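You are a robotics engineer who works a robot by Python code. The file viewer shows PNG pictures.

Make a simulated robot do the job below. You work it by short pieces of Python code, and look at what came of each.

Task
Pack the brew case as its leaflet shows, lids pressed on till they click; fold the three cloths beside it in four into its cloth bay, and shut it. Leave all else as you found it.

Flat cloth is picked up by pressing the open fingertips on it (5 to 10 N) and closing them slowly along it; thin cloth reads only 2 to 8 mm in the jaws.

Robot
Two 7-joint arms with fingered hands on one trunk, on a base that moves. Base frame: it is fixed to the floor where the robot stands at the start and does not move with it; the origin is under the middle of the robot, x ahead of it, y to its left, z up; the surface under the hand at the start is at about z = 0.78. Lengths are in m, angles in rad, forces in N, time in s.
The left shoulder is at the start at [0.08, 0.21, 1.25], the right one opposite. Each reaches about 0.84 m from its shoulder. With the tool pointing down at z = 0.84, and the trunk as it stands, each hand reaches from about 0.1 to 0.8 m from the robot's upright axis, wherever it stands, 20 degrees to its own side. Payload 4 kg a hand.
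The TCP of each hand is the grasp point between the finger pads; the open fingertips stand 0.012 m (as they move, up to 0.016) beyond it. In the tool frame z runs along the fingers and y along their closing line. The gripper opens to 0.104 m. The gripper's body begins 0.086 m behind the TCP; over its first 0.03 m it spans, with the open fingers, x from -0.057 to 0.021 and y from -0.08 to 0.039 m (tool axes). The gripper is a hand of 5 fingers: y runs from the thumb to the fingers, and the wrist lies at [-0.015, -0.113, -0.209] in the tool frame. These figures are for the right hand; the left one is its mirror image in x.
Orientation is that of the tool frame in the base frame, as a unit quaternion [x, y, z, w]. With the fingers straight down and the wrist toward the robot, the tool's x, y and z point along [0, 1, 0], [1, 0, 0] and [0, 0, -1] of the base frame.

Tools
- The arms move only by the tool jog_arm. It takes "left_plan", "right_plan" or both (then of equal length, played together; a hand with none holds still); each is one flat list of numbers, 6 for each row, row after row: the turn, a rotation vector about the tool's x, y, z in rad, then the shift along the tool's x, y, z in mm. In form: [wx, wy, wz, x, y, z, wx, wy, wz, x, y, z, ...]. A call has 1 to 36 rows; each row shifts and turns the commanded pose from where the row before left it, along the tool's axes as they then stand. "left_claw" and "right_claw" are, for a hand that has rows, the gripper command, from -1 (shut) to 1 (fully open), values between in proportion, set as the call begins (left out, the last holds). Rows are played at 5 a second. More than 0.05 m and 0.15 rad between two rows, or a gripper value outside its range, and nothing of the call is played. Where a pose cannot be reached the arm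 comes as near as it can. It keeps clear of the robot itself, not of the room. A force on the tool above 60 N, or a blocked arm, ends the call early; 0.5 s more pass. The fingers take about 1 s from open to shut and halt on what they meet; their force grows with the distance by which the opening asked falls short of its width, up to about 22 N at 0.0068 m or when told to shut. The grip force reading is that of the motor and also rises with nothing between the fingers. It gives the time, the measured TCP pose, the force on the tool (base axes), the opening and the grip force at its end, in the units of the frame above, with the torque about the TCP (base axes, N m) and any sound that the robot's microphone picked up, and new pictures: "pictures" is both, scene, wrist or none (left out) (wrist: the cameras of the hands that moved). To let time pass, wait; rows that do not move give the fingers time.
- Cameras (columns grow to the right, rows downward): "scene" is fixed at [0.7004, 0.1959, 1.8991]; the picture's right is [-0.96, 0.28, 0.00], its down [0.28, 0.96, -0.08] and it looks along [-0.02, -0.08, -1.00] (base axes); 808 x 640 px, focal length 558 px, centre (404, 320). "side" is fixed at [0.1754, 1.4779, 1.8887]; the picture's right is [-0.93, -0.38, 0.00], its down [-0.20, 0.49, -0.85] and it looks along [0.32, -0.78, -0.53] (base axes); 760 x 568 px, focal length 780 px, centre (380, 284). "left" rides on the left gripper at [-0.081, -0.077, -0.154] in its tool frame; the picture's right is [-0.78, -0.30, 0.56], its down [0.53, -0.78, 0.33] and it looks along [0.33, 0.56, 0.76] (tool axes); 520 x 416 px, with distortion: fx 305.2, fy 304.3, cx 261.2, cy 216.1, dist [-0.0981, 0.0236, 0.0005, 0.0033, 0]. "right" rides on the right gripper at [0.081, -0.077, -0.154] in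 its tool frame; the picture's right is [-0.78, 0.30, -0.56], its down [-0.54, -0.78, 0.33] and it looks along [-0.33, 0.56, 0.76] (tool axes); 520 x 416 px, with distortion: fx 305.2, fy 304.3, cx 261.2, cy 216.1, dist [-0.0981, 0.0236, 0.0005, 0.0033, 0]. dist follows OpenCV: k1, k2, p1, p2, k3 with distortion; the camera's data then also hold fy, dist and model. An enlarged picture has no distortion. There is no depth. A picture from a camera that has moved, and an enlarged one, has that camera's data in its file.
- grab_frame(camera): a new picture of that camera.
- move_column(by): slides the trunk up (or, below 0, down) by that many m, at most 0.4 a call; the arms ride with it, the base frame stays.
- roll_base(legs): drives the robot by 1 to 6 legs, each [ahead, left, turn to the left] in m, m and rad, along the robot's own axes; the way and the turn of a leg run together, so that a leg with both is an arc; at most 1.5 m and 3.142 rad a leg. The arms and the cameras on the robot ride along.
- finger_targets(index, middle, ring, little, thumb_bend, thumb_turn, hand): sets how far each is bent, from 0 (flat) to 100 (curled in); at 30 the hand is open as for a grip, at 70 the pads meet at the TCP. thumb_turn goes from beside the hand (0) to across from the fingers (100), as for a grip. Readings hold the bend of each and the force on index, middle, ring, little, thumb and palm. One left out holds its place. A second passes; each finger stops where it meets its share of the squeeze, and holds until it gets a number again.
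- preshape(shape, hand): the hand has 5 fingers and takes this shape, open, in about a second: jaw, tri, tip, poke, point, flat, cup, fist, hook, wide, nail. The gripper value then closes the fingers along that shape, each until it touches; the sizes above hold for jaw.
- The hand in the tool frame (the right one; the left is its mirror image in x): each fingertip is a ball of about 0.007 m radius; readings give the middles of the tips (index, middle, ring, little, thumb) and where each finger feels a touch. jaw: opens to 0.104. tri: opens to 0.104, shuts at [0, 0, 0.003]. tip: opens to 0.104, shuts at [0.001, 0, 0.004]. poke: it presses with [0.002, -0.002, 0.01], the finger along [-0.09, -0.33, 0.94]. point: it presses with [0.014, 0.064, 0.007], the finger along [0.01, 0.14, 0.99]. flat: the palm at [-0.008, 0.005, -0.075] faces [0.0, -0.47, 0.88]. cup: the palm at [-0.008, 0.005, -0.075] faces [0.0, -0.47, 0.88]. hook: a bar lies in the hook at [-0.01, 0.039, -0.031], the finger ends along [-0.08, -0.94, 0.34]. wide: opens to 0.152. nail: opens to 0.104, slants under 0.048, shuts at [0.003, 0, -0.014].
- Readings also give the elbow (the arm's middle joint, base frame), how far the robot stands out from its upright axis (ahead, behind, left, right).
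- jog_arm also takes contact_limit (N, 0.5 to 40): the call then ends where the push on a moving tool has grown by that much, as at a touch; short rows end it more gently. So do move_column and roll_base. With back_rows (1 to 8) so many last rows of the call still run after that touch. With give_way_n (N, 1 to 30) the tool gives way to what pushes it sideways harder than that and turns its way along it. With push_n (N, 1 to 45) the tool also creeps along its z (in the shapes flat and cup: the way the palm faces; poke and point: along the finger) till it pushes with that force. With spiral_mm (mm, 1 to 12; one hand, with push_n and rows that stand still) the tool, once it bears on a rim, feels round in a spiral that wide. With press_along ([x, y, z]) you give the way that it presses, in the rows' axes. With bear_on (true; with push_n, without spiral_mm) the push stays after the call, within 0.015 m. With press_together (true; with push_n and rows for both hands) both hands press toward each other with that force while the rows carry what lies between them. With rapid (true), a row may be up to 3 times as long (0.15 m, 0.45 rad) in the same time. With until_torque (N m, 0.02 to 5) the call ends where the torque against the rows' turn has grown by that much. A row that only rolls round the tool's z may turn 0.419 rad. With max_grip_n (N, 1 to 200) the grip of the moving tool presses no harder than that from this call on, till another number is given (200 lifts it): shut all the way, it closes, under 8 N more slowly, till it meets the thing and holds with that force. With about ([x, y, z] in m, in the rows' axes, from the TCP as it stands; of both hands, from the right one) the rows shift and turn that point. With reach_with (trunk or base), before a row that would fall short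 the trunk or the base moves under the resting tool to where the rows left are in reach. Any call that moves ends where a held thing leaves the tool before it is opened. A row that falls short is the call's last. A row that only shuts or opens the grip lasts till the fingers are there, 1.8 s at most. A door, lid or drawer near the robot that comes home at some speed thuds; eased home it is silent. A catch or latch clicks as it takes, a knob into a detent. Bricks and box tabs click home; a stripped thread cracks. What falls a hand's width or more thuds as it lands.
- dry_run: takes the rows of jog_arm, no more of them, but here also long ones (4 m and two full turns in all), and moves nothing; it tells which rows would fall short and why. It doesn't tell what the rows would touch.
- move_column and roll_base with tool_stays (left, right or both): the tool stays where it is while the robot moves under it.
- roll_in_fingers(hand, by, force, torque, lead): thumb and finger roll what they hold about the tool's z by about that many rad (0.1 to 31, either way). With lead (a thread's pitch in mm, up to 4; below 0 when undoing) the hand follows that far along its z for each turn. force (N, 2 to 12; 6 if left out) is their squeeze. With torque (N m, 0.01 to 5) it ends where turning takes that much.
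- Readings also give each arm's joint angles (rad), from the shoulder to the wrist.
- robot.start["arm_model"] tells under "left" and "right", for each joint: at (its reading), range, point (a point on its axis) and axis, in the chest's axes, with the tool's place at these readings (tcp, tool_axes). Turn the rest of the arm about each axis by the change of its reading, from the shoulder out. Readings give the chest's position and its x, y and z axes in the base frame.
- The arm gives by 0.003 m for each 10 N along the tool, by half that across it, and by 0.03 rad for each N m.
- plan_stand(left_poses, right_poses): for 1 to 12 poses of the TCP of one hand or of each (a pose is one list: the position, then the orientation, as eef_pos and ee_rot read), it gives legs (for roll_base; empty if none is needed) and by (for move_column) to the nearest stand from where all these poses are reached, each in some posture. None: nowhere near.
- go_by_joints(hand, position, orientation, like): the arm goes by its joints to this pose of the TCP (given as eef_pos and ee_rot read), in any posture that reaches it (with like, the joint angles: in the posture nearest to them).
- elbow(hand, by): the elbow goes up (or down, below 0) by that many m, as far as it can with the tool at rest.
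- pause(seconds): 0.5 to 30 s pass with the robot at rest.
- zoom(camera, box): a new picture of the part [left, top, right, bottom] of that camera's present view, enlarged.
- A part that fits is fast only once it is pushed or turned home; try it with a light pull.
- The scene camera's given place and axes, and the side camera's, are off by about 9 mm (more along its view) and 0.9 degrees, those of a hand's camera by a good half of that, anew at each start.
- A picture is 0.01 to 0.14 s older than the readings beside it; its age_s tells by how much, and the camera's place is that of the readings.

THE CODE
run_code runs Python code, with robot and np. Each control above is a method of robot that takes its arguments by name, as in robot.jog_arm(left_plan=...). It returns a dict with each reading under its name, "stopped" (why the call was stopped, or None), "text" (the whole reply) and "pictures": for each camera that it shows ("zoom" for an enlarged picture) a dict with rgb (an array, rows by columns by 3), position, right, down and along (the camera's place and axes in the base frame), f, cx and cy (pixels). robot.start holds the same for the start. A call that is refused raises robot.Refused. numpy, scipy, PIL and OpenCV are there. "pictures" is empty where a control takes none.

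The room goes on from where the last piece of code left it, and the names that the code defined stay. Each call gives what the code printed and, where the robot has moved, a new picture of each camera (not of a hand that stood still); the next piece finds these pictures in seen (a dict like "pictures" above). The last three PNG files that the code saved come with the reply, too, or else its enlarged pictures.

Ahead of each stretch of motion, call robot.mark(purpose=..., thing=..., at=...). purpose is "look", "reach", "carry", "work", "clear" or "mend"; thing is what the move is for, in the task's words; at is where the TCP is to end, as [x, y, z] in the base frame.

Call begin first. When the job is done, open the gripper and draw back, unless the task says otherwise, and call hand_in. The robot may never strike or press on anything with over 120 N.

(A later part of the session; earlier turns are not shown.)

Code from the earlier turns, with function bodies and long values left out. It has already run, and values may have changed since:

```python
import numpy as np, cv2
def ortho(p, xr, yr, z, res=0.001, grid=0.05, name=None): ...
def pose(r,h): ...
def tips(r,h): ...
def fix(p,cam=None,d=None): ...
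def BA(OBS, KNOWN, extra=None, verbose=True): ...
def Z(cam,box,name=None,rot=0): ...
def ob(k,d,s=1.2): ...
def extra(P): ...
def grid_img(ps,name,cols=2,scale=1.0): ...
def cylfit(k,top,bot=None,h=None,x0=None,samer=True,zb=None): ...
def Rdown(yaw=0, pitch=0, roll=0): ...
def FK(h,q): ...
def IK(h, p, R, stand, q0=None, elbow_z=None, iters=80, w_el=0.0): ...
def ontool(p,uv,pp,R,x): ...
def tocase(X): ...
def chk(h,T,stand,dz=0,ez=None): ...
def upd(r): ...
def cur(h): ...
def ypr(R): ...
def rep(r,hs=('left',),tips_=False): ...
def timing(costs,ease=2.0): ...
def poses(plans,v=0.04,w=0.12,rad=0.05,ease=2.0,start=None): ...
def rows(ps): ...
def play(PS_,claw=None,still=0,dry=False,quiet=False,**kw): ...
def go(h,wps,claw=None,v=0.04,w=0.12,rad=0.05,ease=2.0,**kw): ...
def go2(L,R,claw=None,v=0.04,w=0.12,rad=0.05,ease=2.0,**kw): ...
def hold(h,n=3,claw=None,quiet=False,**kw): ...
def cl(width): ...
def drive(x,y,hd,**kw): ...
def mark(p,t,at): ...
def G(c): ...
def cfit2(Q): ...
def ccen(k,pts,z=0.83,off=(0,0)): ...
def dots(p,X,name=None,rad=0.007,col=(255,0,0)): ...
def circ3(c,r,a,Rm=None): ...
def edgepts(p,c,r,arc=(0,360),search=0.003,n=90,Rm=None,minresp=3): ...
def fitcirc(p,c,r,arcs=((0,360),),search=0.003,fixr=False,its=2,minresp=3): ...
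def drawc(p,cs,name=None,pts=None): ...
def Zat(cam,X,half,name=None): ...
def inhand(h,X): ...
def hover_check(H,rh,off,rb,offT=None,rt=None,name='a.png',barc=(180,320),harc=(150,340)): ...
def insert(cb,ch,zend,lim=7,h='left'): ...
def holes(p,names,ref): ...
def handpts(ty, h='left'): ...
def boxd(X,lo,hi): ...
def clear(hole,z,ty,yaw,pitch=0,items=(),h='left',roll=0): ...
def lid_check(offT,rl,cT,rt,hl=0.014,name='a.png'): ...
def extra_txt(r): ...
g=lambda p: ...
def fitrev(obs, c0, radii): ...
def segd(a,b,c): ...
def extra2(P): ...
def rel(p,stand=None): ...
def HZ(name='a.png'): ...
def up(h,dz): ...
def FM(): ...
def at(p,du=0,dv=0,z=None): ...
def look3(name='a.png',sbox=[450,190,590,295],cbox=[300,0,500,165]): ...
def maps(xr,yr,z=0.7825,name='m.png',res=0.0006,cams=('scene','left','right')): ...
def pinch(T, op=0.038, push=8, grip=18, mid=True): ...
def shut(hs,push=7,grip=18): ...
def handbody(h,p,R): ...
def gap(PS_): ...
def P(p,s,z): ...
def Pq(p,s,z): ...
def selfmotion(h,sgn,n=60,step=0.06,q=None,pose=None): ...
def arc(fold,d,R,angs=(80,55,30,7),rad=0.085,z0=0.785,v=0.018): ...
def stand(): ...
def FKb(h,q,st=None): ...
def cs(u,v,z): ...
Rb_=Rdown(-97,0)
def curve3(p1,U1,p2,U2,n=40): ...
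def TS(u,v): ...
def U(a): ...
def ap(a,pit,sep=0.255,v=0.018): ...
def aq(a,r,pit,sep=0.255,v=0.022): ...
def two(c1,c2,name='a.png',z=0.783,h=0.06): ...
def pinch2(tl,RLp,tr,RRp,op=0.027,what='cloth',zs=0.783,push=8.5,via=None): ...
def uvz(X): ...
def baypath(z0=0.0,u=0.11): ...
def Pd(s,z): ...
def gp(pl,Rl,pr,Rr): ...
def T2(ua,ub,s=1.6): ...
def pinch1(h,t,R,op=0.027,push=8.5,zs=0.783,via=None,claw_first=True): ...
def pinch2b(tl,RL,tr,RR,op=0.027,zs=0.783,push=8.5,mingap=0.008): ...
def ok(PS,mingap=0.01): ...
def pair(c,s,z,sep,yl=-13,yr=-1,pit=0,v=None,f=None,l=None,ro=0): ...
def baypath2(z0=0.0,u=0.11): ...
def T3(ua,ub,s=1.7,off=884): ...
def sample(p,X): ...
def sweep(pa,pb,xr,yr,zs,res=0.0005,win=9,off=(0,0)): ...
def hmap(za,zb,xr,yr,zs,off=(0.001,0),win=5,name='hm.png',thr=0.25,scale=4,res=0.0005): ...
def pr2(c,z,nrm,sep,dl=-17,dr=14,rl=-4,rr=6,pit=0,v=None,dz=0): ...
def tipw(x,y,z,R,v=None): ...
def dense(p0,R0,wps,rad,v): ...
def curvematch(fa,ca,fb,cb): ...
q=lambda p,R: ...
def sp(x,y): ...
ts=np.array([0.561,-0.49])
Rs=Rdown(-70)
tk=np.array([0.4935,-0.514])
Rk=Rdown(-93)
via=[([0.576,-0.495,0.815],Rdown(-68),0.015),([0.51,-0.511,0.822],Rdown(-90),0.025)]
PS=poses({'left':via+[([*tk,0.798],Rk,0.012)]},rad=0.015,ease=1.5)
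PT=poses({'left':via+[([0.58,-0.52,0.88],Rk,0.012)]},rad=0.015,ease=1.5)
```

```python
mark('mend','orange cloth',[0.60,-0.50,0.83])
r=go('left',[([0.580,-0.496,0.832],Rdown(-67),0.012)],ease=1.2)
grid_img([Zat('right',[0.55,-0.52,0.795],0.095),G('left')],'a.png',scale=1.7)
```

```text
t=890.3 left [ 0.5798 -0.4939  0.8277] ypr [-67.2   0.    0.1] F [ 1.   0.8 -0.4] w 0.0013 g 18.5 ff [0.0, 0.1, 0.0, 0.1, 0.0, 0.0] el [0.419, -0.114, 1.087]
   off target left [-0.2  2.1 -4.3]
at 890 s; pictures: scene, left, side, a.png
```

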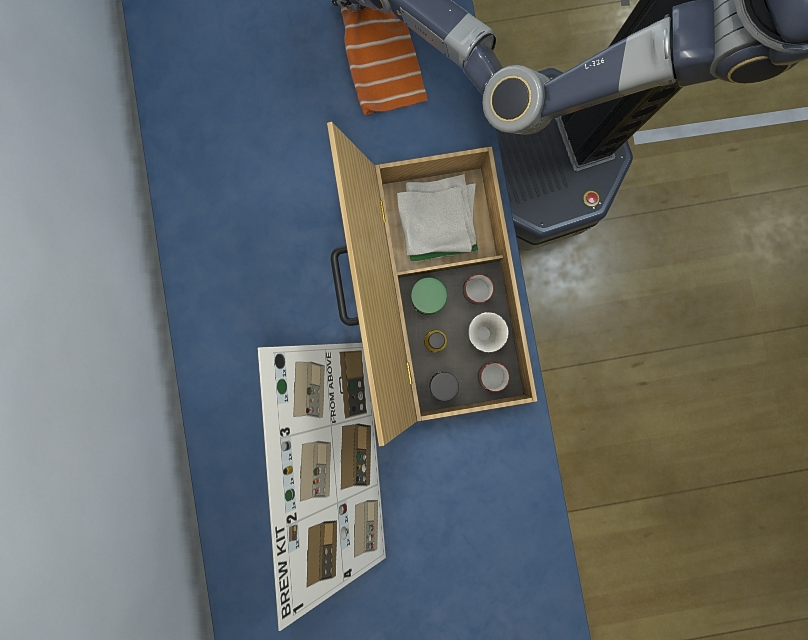

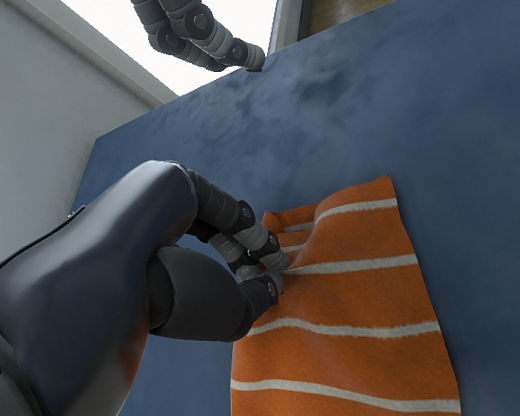

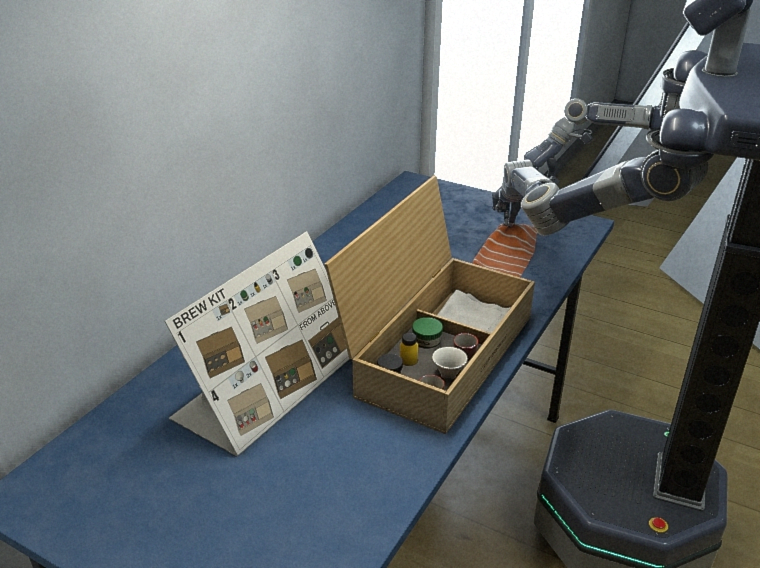

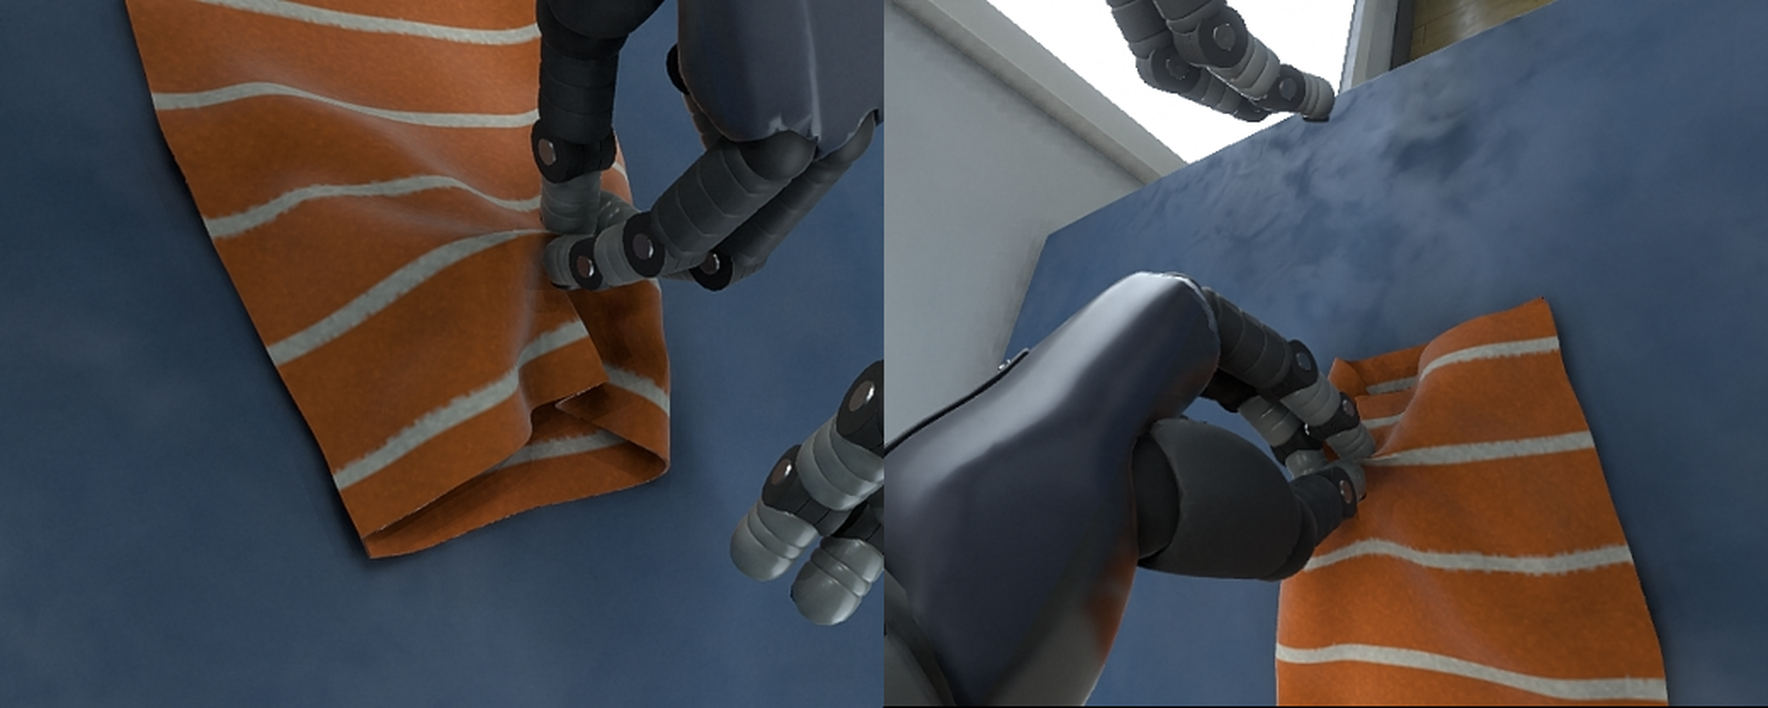

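```python
maps((0.46,0.68),(-0.60,-0.25),res=0.00055)
grid_img([Zat('right',[0.58,-0.54,0.795],0.06),Z('scene',[335,0,435,120])],'a.png',scale=1.2)
```

```text
at 891 s; pictures: m.png, a.png
```

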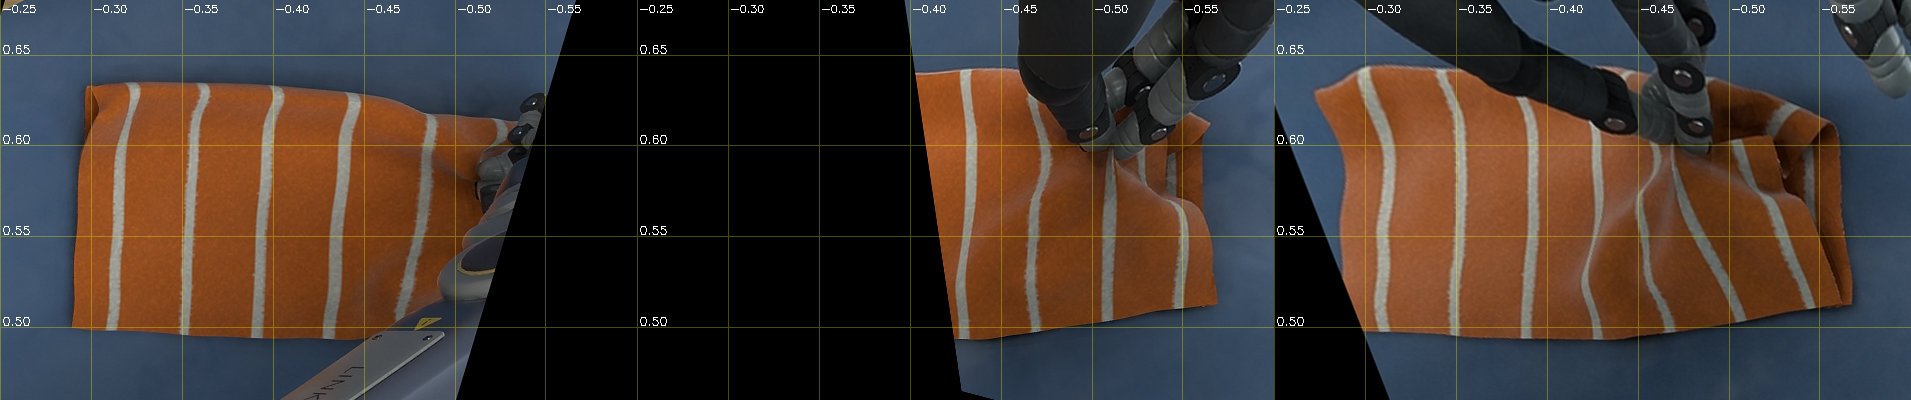

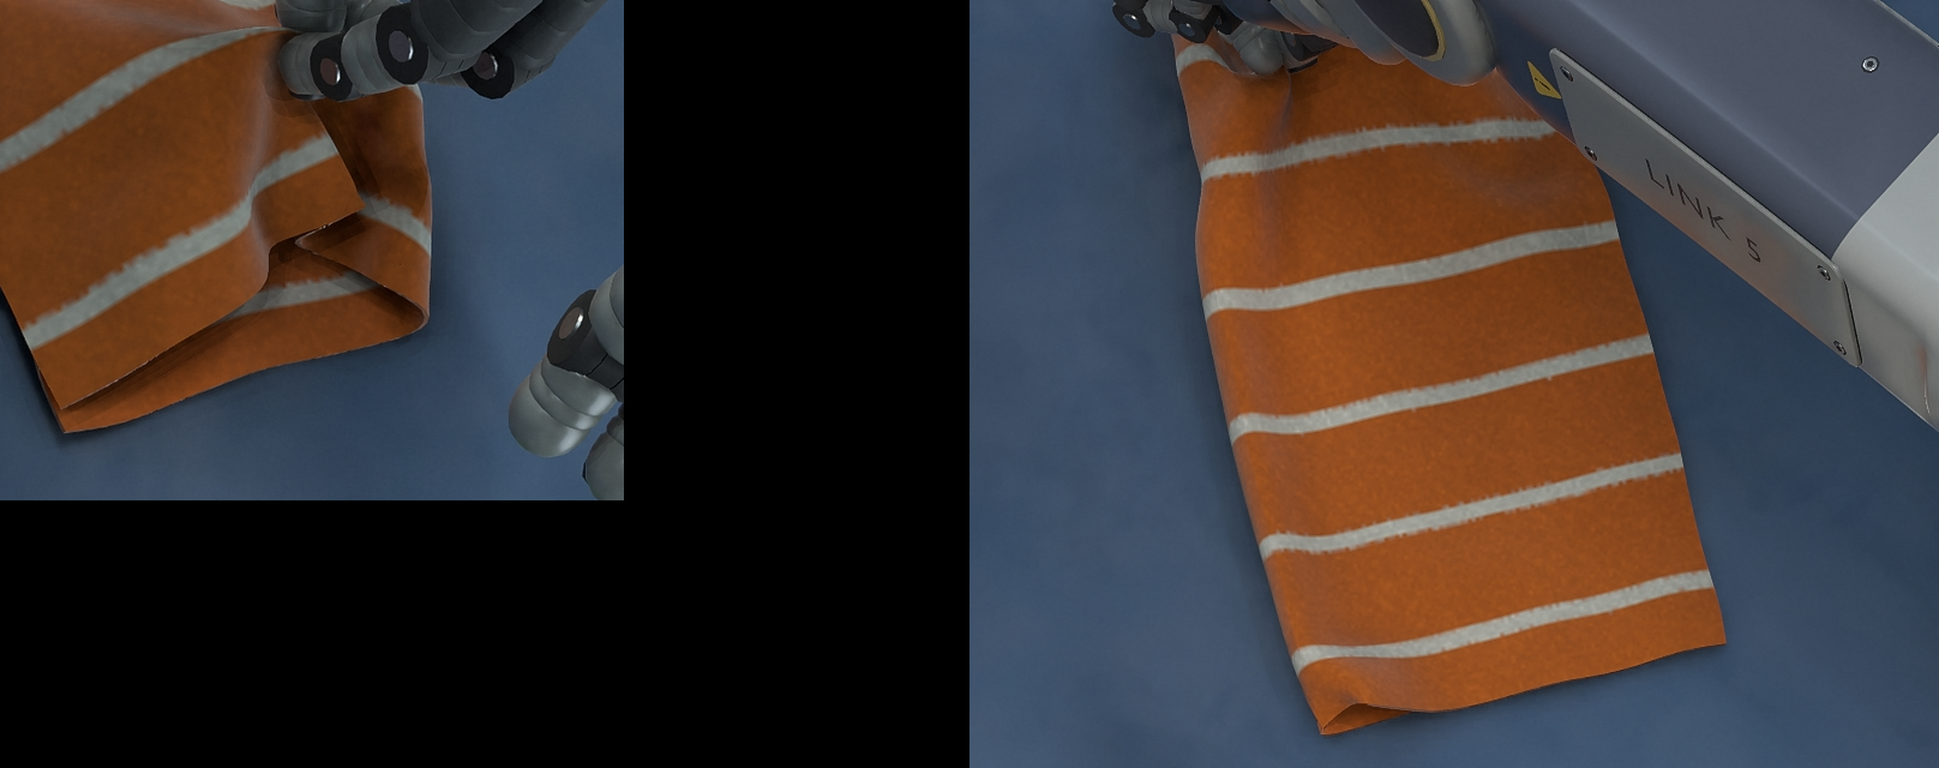

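```python
r=go('left',[([0.598,-0.497,0.824],Rdown(-72),0.008),([0.611,-0.499,0.804],Rdown(-75),0.008)],ease=1.2,rad=0.01)
grid_img([Zat('right',[0.575,-0.53,0.79],0.095),G('left')],'a.png',scale=1.7)
maps((0.46,0.68),(-0.60,-0.25),res=0.00055)
```

```text
t=892.5 left [ 0.6111 -0.4994  0.8036] ypr [-74.9  -0.5  -0.2] F [-2.2  0.4 -0.4] w 0.0002 g 17.8 ff [0.0, 0.0, 0.0, 0.1, 0.0, 0.0] el [0.41, -0.164, 1.098]
at 893 s; pictures: scene, left, side, a.png, m.png
```

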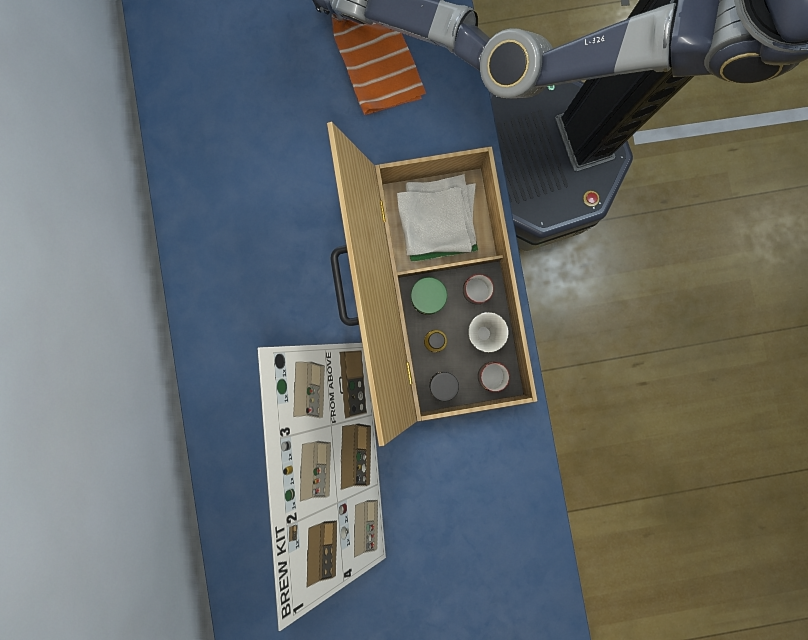

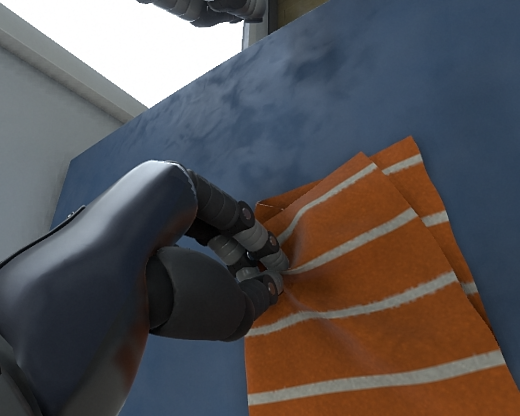

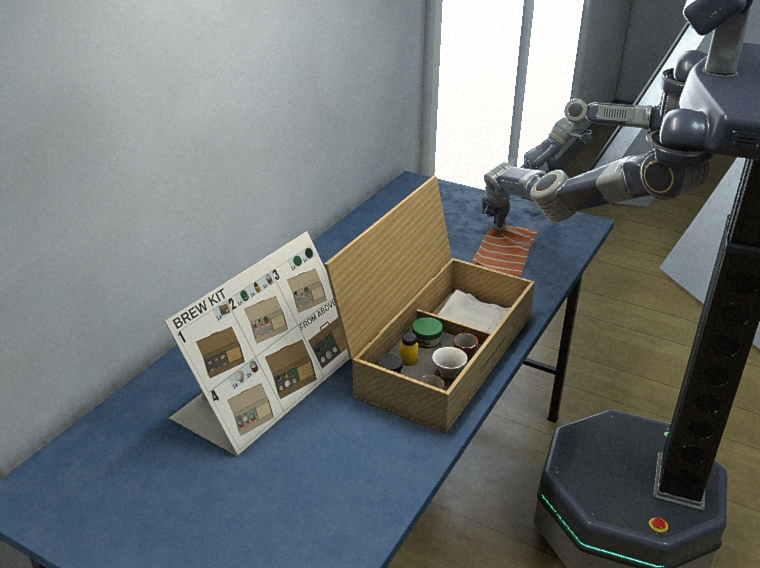

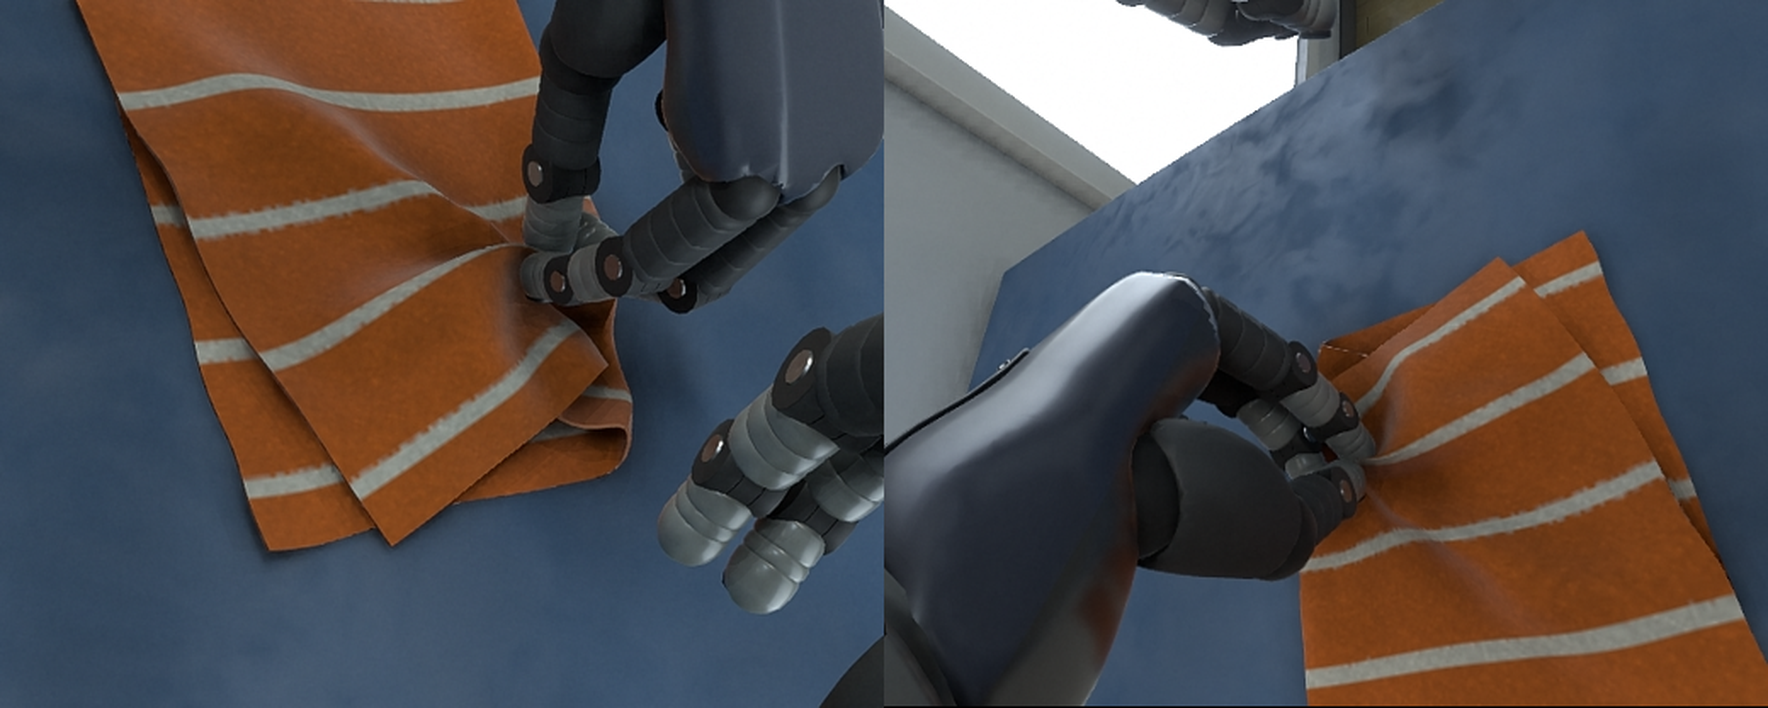

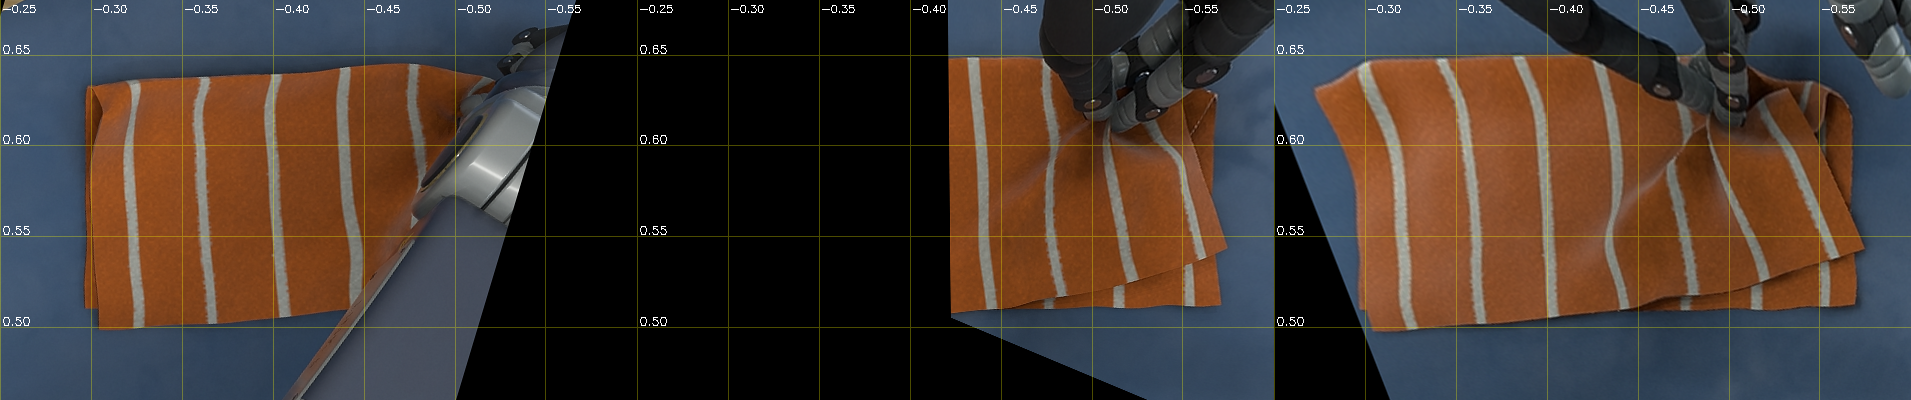

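```python
r=go('left',[([0.600,-0.497,0.802],Rdown(-73),0.006),([0.598,-0.497,0.7935],Rdown(-72),0.005)],ease=1.1,rad=0.004)
r=hold('left',3,claw=cl(0.034),max_grip_n=200)
r=go('left',[([0.598,-0.497,0.83],Rdown(-72),0.012)],ease=1.1)
grid_img([Zat('right',[0.575,-0.53,0.79],0.095),G('left')],'a.png',scale=1.7)
maps((0.46,0.68),(-0.60,-0.25),res=0.00055)
```

```text
t=894.5 left [ 0.5985 -0.4963  0.7936] ypr [-72.1   0.1   0.2] F [ 0.6  1.3 -0.6] w 0.0002 g 17.7 ff [0.1, 0.1, 0.0, 0.0, 0.1, 0.0] el [0.408, -0.145, 1.084]
  * left_mean force [0.37, 1.16, -0.26]
  * right_mean force [-0.63, 0.07, 0.18]
t=896.3 left [ 0.5986 -0.4964  0.7937] ypr [-72.1   0.1   0.2] F [ 0.   1.3 -0.5] w 0.035 g 0.0 ff [0.1, 0.0, 0.1, 0.0, 0.0, 0.1] el [0.408, -0.145, 1.084]
t=897.8 left [ 0.5974 -0.4974  0.8299] ypr [-72.1   0.1   0.2] F [-0.9  2.4 -2.6] w 0.0348 g 0.0 ff [0.0, 0.0, 0.0, 0.0, 0.1, 0.0] el [0.421, -0.13, 1.096]
at 898 s; pictures: scene, left, side, a.png, m.png
```

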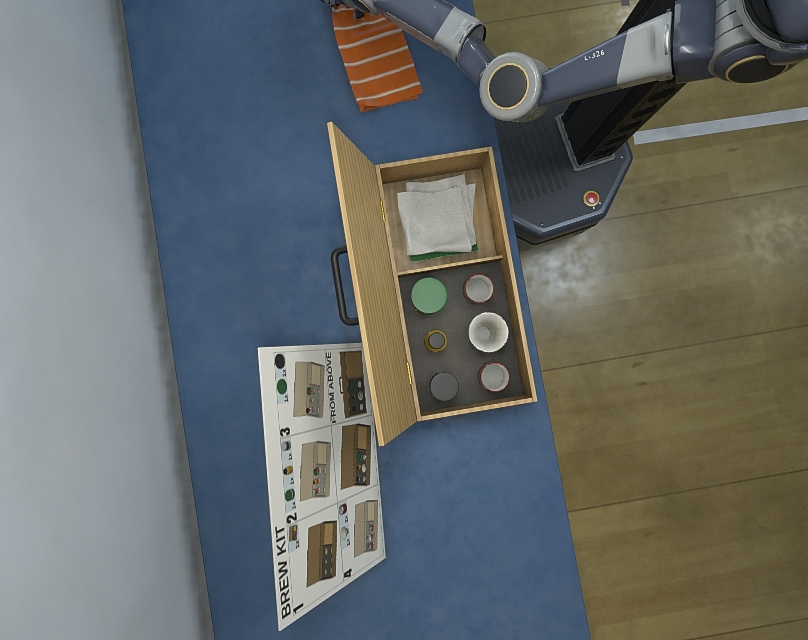

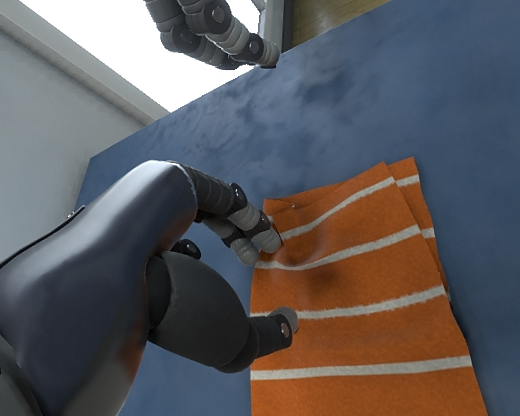

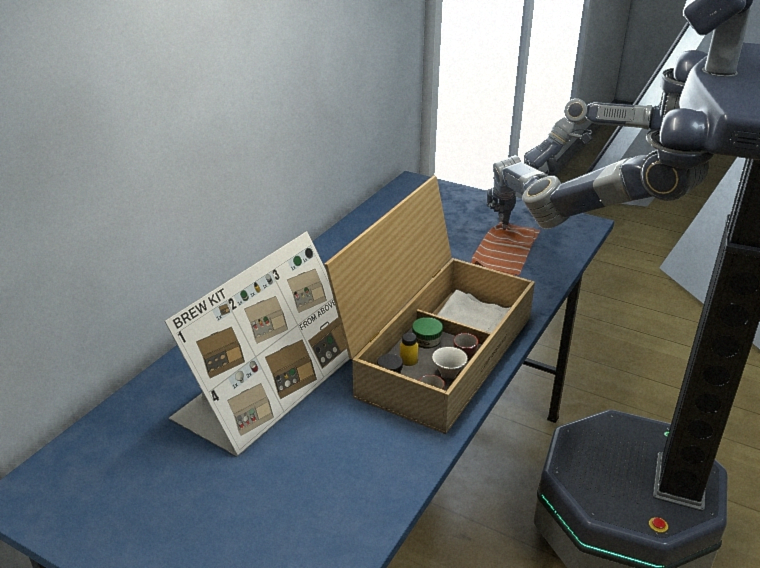

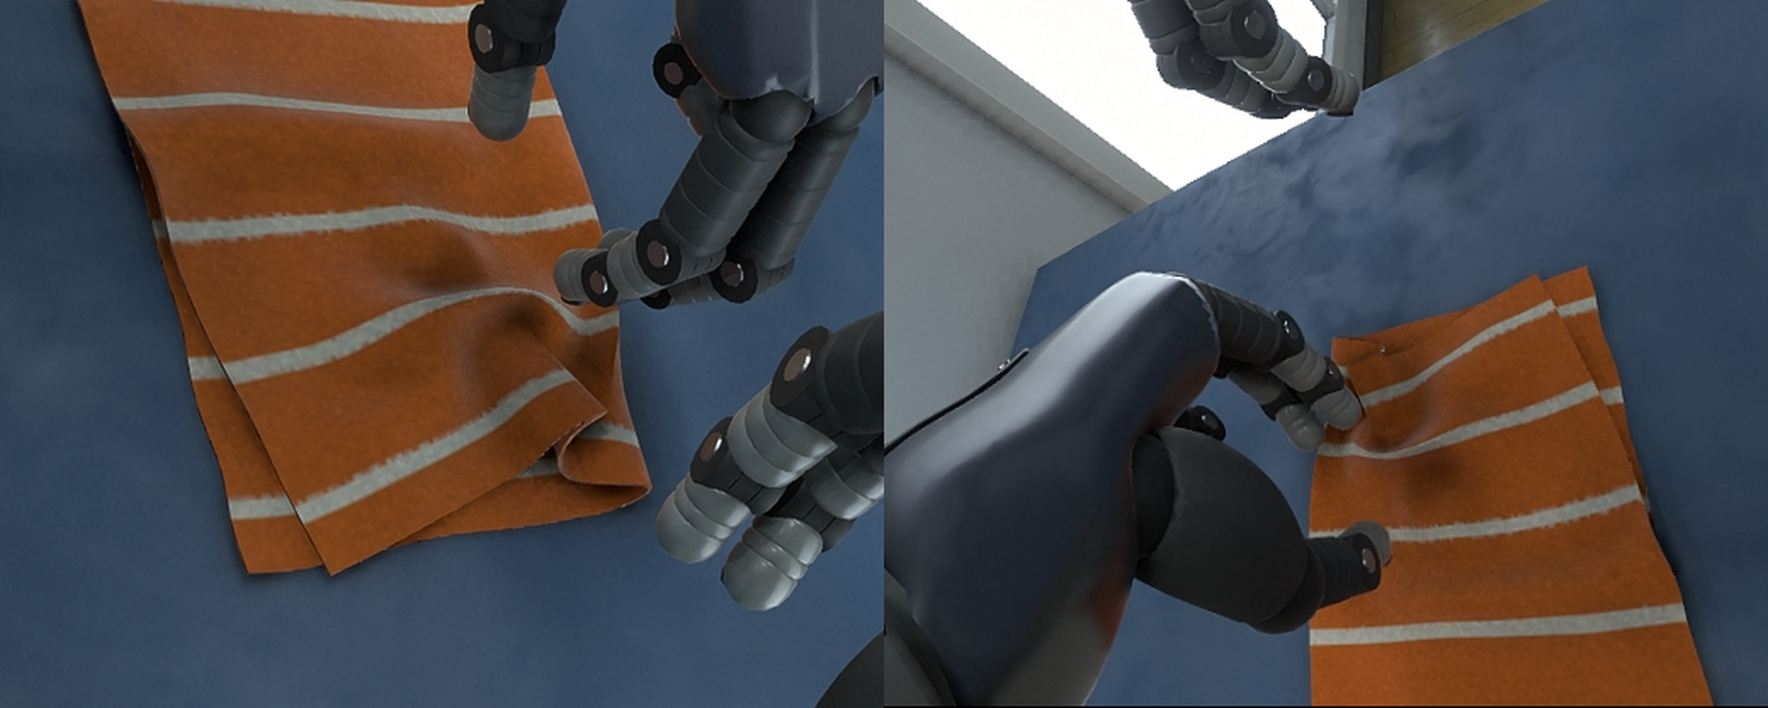

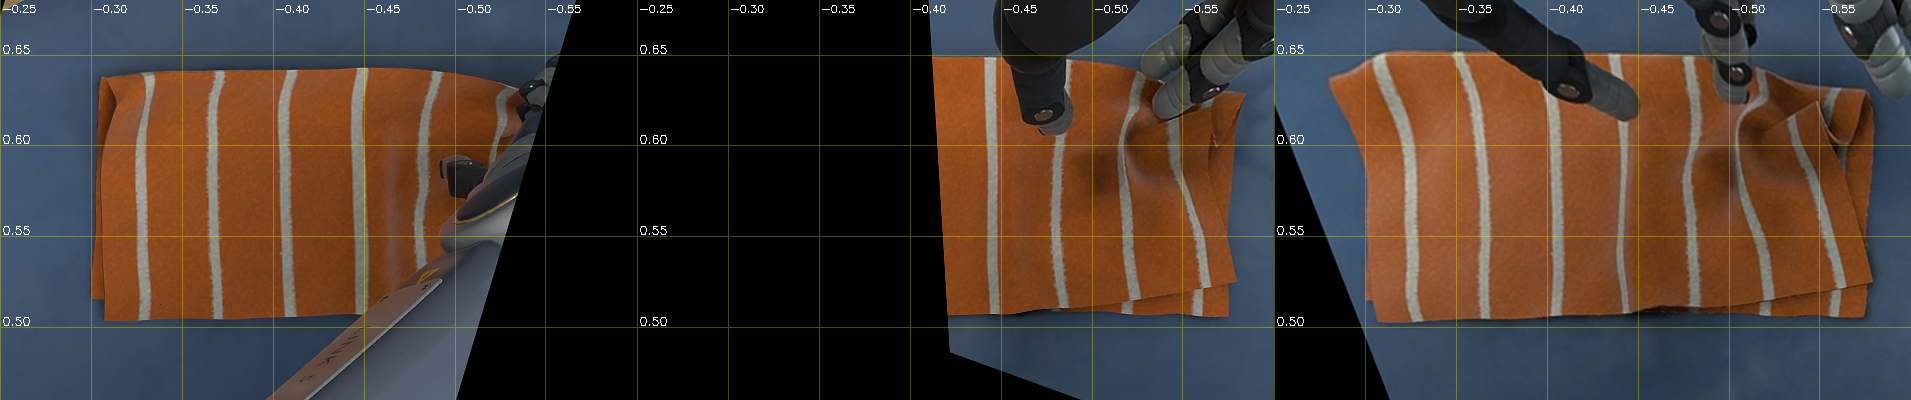

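```python
t2=np.array([0.576,-0.4375]); R2=Rdown(-90)
mark('work','orange cloth',[*t2,0.792])
r=go('left',[([0.578,-0.445,0.825],Rdown(-88),0.022),([*t2,0.80],R2,0.012)],rad=0.015,ease=1.4,claw=cl(0.044),max_grip_n=200)
if np.linalg.norm(cur('left')[0][:2]-t2)<0.003:
    hold('left',6,push_n=9,quiet=True)
    hold('left',2,claw=cl(0.021),push_n=9,quiet=True)
    hold('left',3,claw=-1,push_n=6,max_grip_n=18)
    go('left',[([*t2,0.826],R2,0.014)],ease=1.2)
    grid_img([Zat('left',[*t2,0.81],0.07),Zat('right',[*t2,0.80],0.08)],'a.png',scale=1.7)
```

```text
t=899.2 left [ 0.5759 -0.4369  0.8001] ypr [-89.8   0.1  -0.5] F [-2.5  2.5  0. ] w 0.0431 g 0.1 ff [0.1, 0.0, 0.0, 0.0, 0.1, 0.0] el [0.411, -0.087, 1.068]
  * left_mean force [-1.89, 2.58, 6.09]
  * right_mean force [-0.02, 0.47, 0.94]
t=902.9 left [ 0.5769 -0.4389  0.7914] ypr [-89.7   0.6  -0.3] F [-2.6  2.2  6.9] w 0.0119 g 18.0 ff [0.0, 0.0, 0.0, 0.0, 0.0, 0.0] el [0.408, -0.092, 1.065]
t=904.1 left [ 0.575  -0.4363  0.822 ] ypr [-90.2  -0.7  -0.1] F [-1.3  2.3 -1.7] w 0.011 g 18.1 ff [0.1, 0.1, 0.0, 0.0, 0.0, 0.1] el [0.415, -0.081, 1.073]
   off target left [-1.   1.2 -4. ]
at 904 s; pictures: scene, left, side, a.png
```

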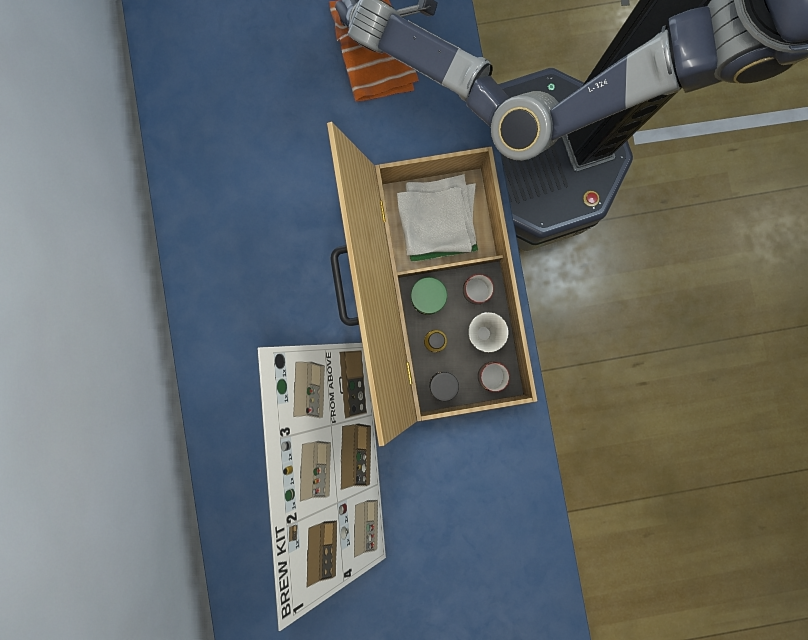

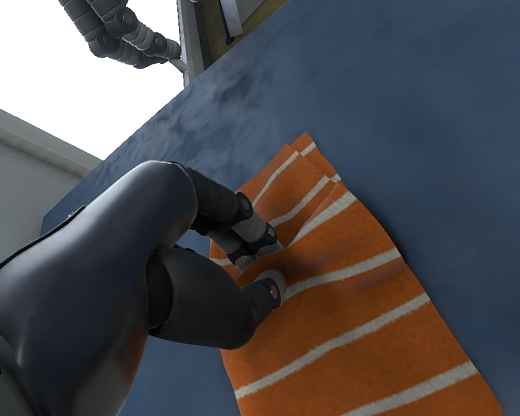

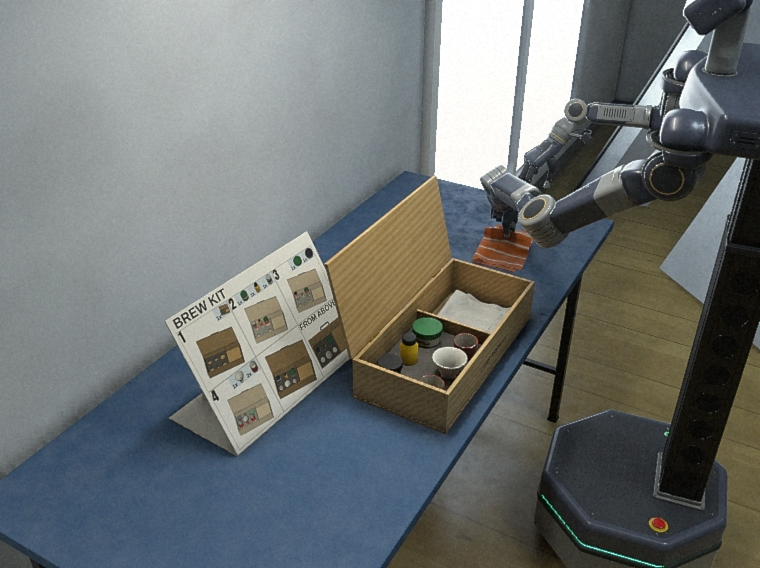

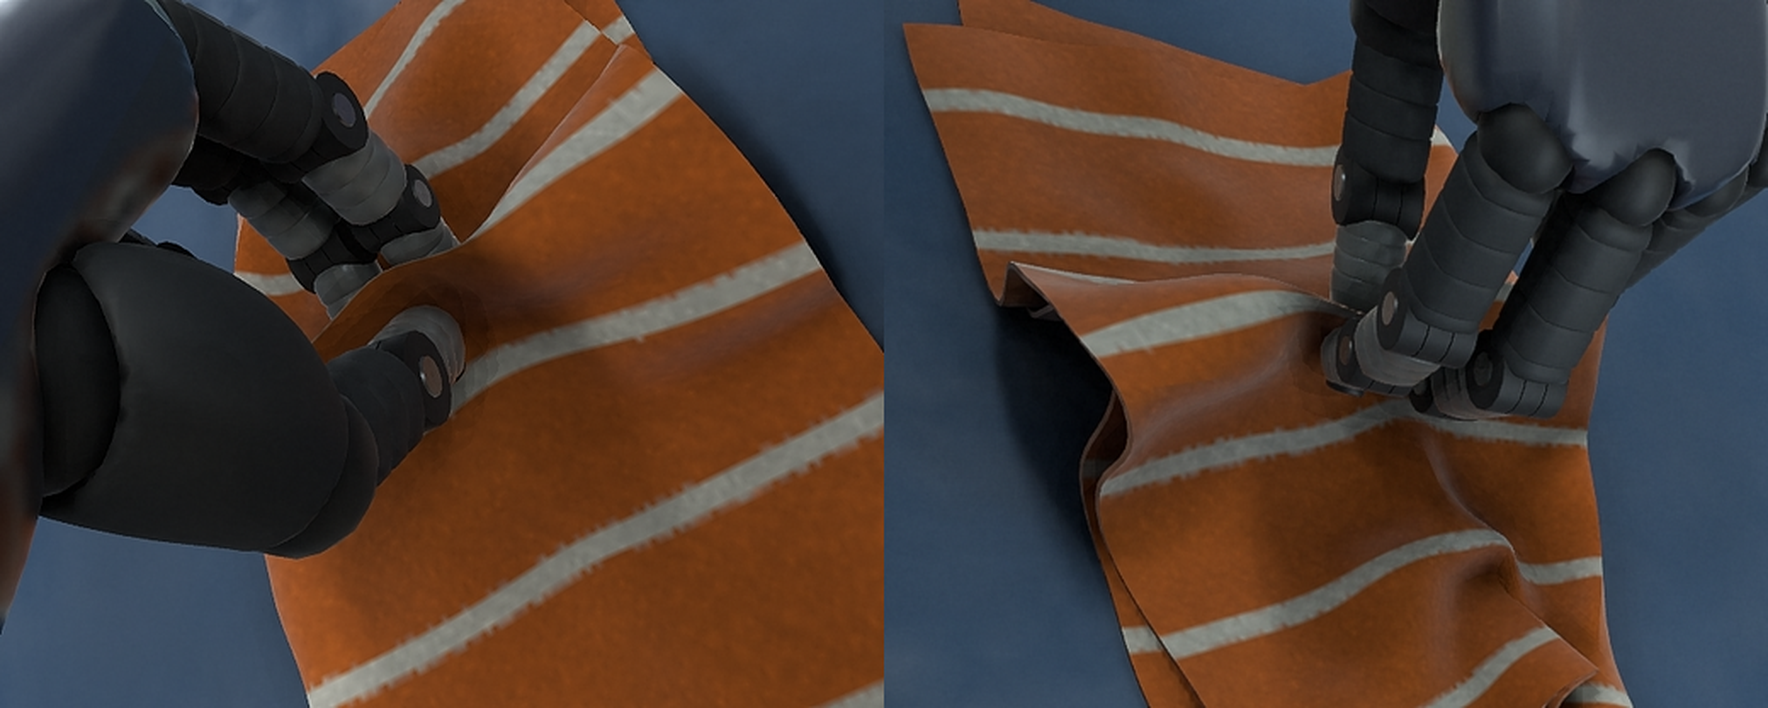

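```python
mark('carry','orange cloth',list(cs(0.11,0.138,0.838)))
PS=poses({'left':[([0.575,-0.428,0.935],R2,0.018),(cs(0.11,-0.11,0.972),Rb_,0.022)]},rad=0.04,ease=1.5)
if ok(PS):
    play(PS,still=2)
    pc=cur('left')[0]
    grid_img([Zat('left',pc-[0,0,0.05],0.09),Z('side',[470,195,560,285]),Z('scene',[370,65,450,135])],'a.png',cols=3,scale=0.8)
```

```text
gap 0.112
dry 16 rows: every row is in reach
  * left_mean force [0.89, -0.81, -1.59]
  * right_mean force [-0.26, 1.53, -1.02]
t=907.8 left [ 0.5266 -0.251   0.9713] ypr [-96.9   0.3   0. ] F [ 1.1 -0.5 -1.1] w 0.0108 g 18.1 ff [0.0, 0.0, 0.0, 0.1, 0.0, 0.0] el [0.3769, 0.083, 1.077]
at 908 s; pictures: scene, left, side, a.png
```

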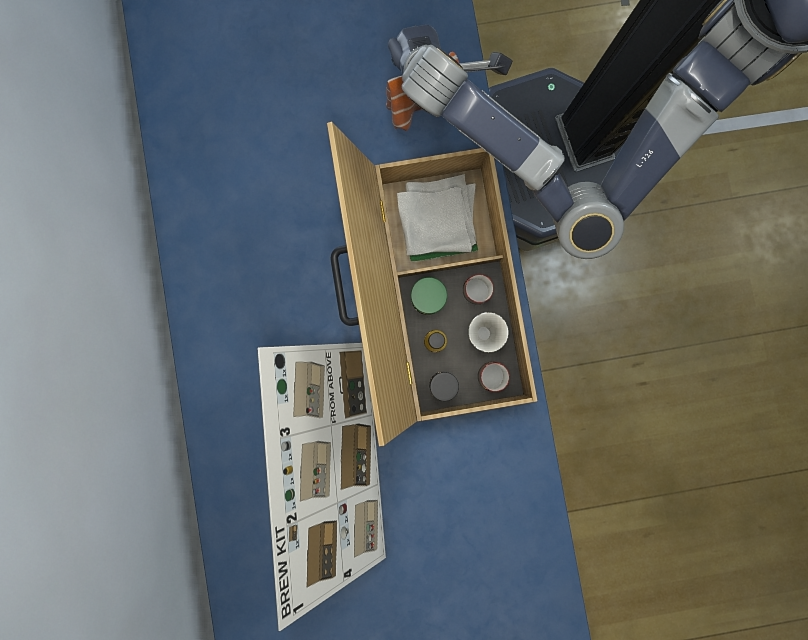

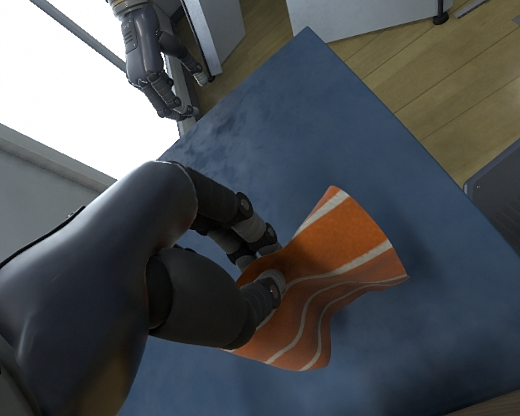

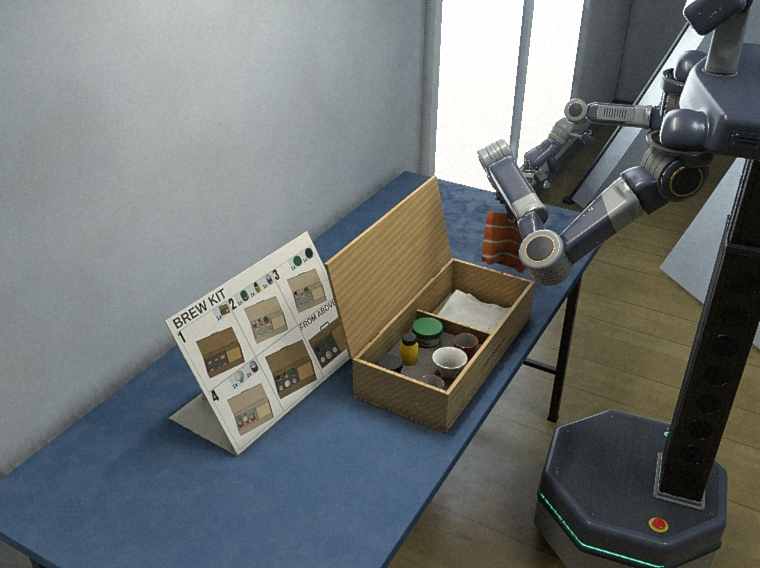

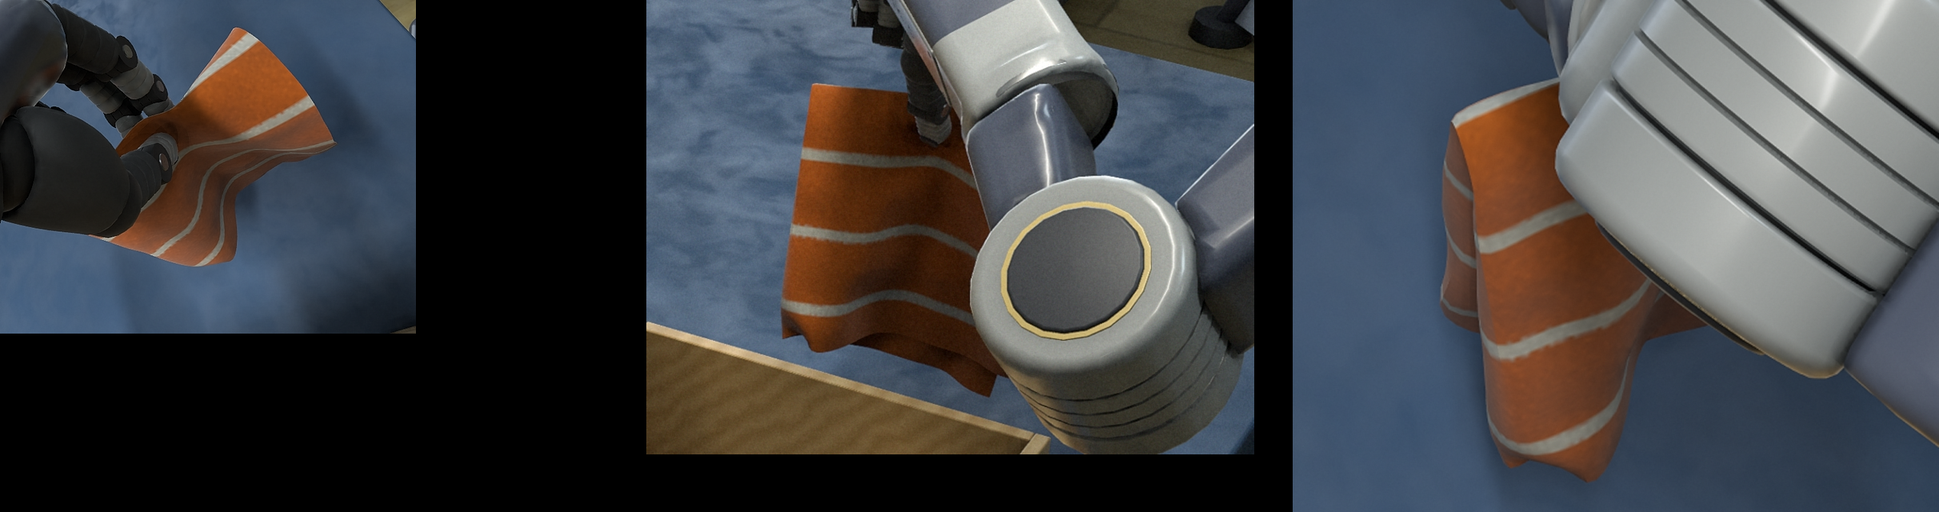

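```python
z0=0.021
W=baypath2(z0)+[(cs(0.11,0.141,0.816+z0),Rdown(-97,12),0.01)]
PS=poses({'left':W},rad=0.02,ease=1.5)
if ok(PS):
    play(PS)
    grid_img([G('left'),Z('scene',[370,150,510,280]),Z('side',[420,250,540,345])],'a.png',cols=3,scale=0.8)
```

```text
gap 0.303
dry 24 rows: every row is in reach
t=914.9 left [ 0.5584 -0.0018  0.8374] ypr [-97.3  11.6   0. ] F [-1.3  3.2  0.8] w 0.0048 g 18.0 ff [0.0, 0.0, 0.1, 0.1, 0.0, 0.1] el [0.292, 0.136, 1.051]
at 915 s; pictures: scene, left, side, a.png
```

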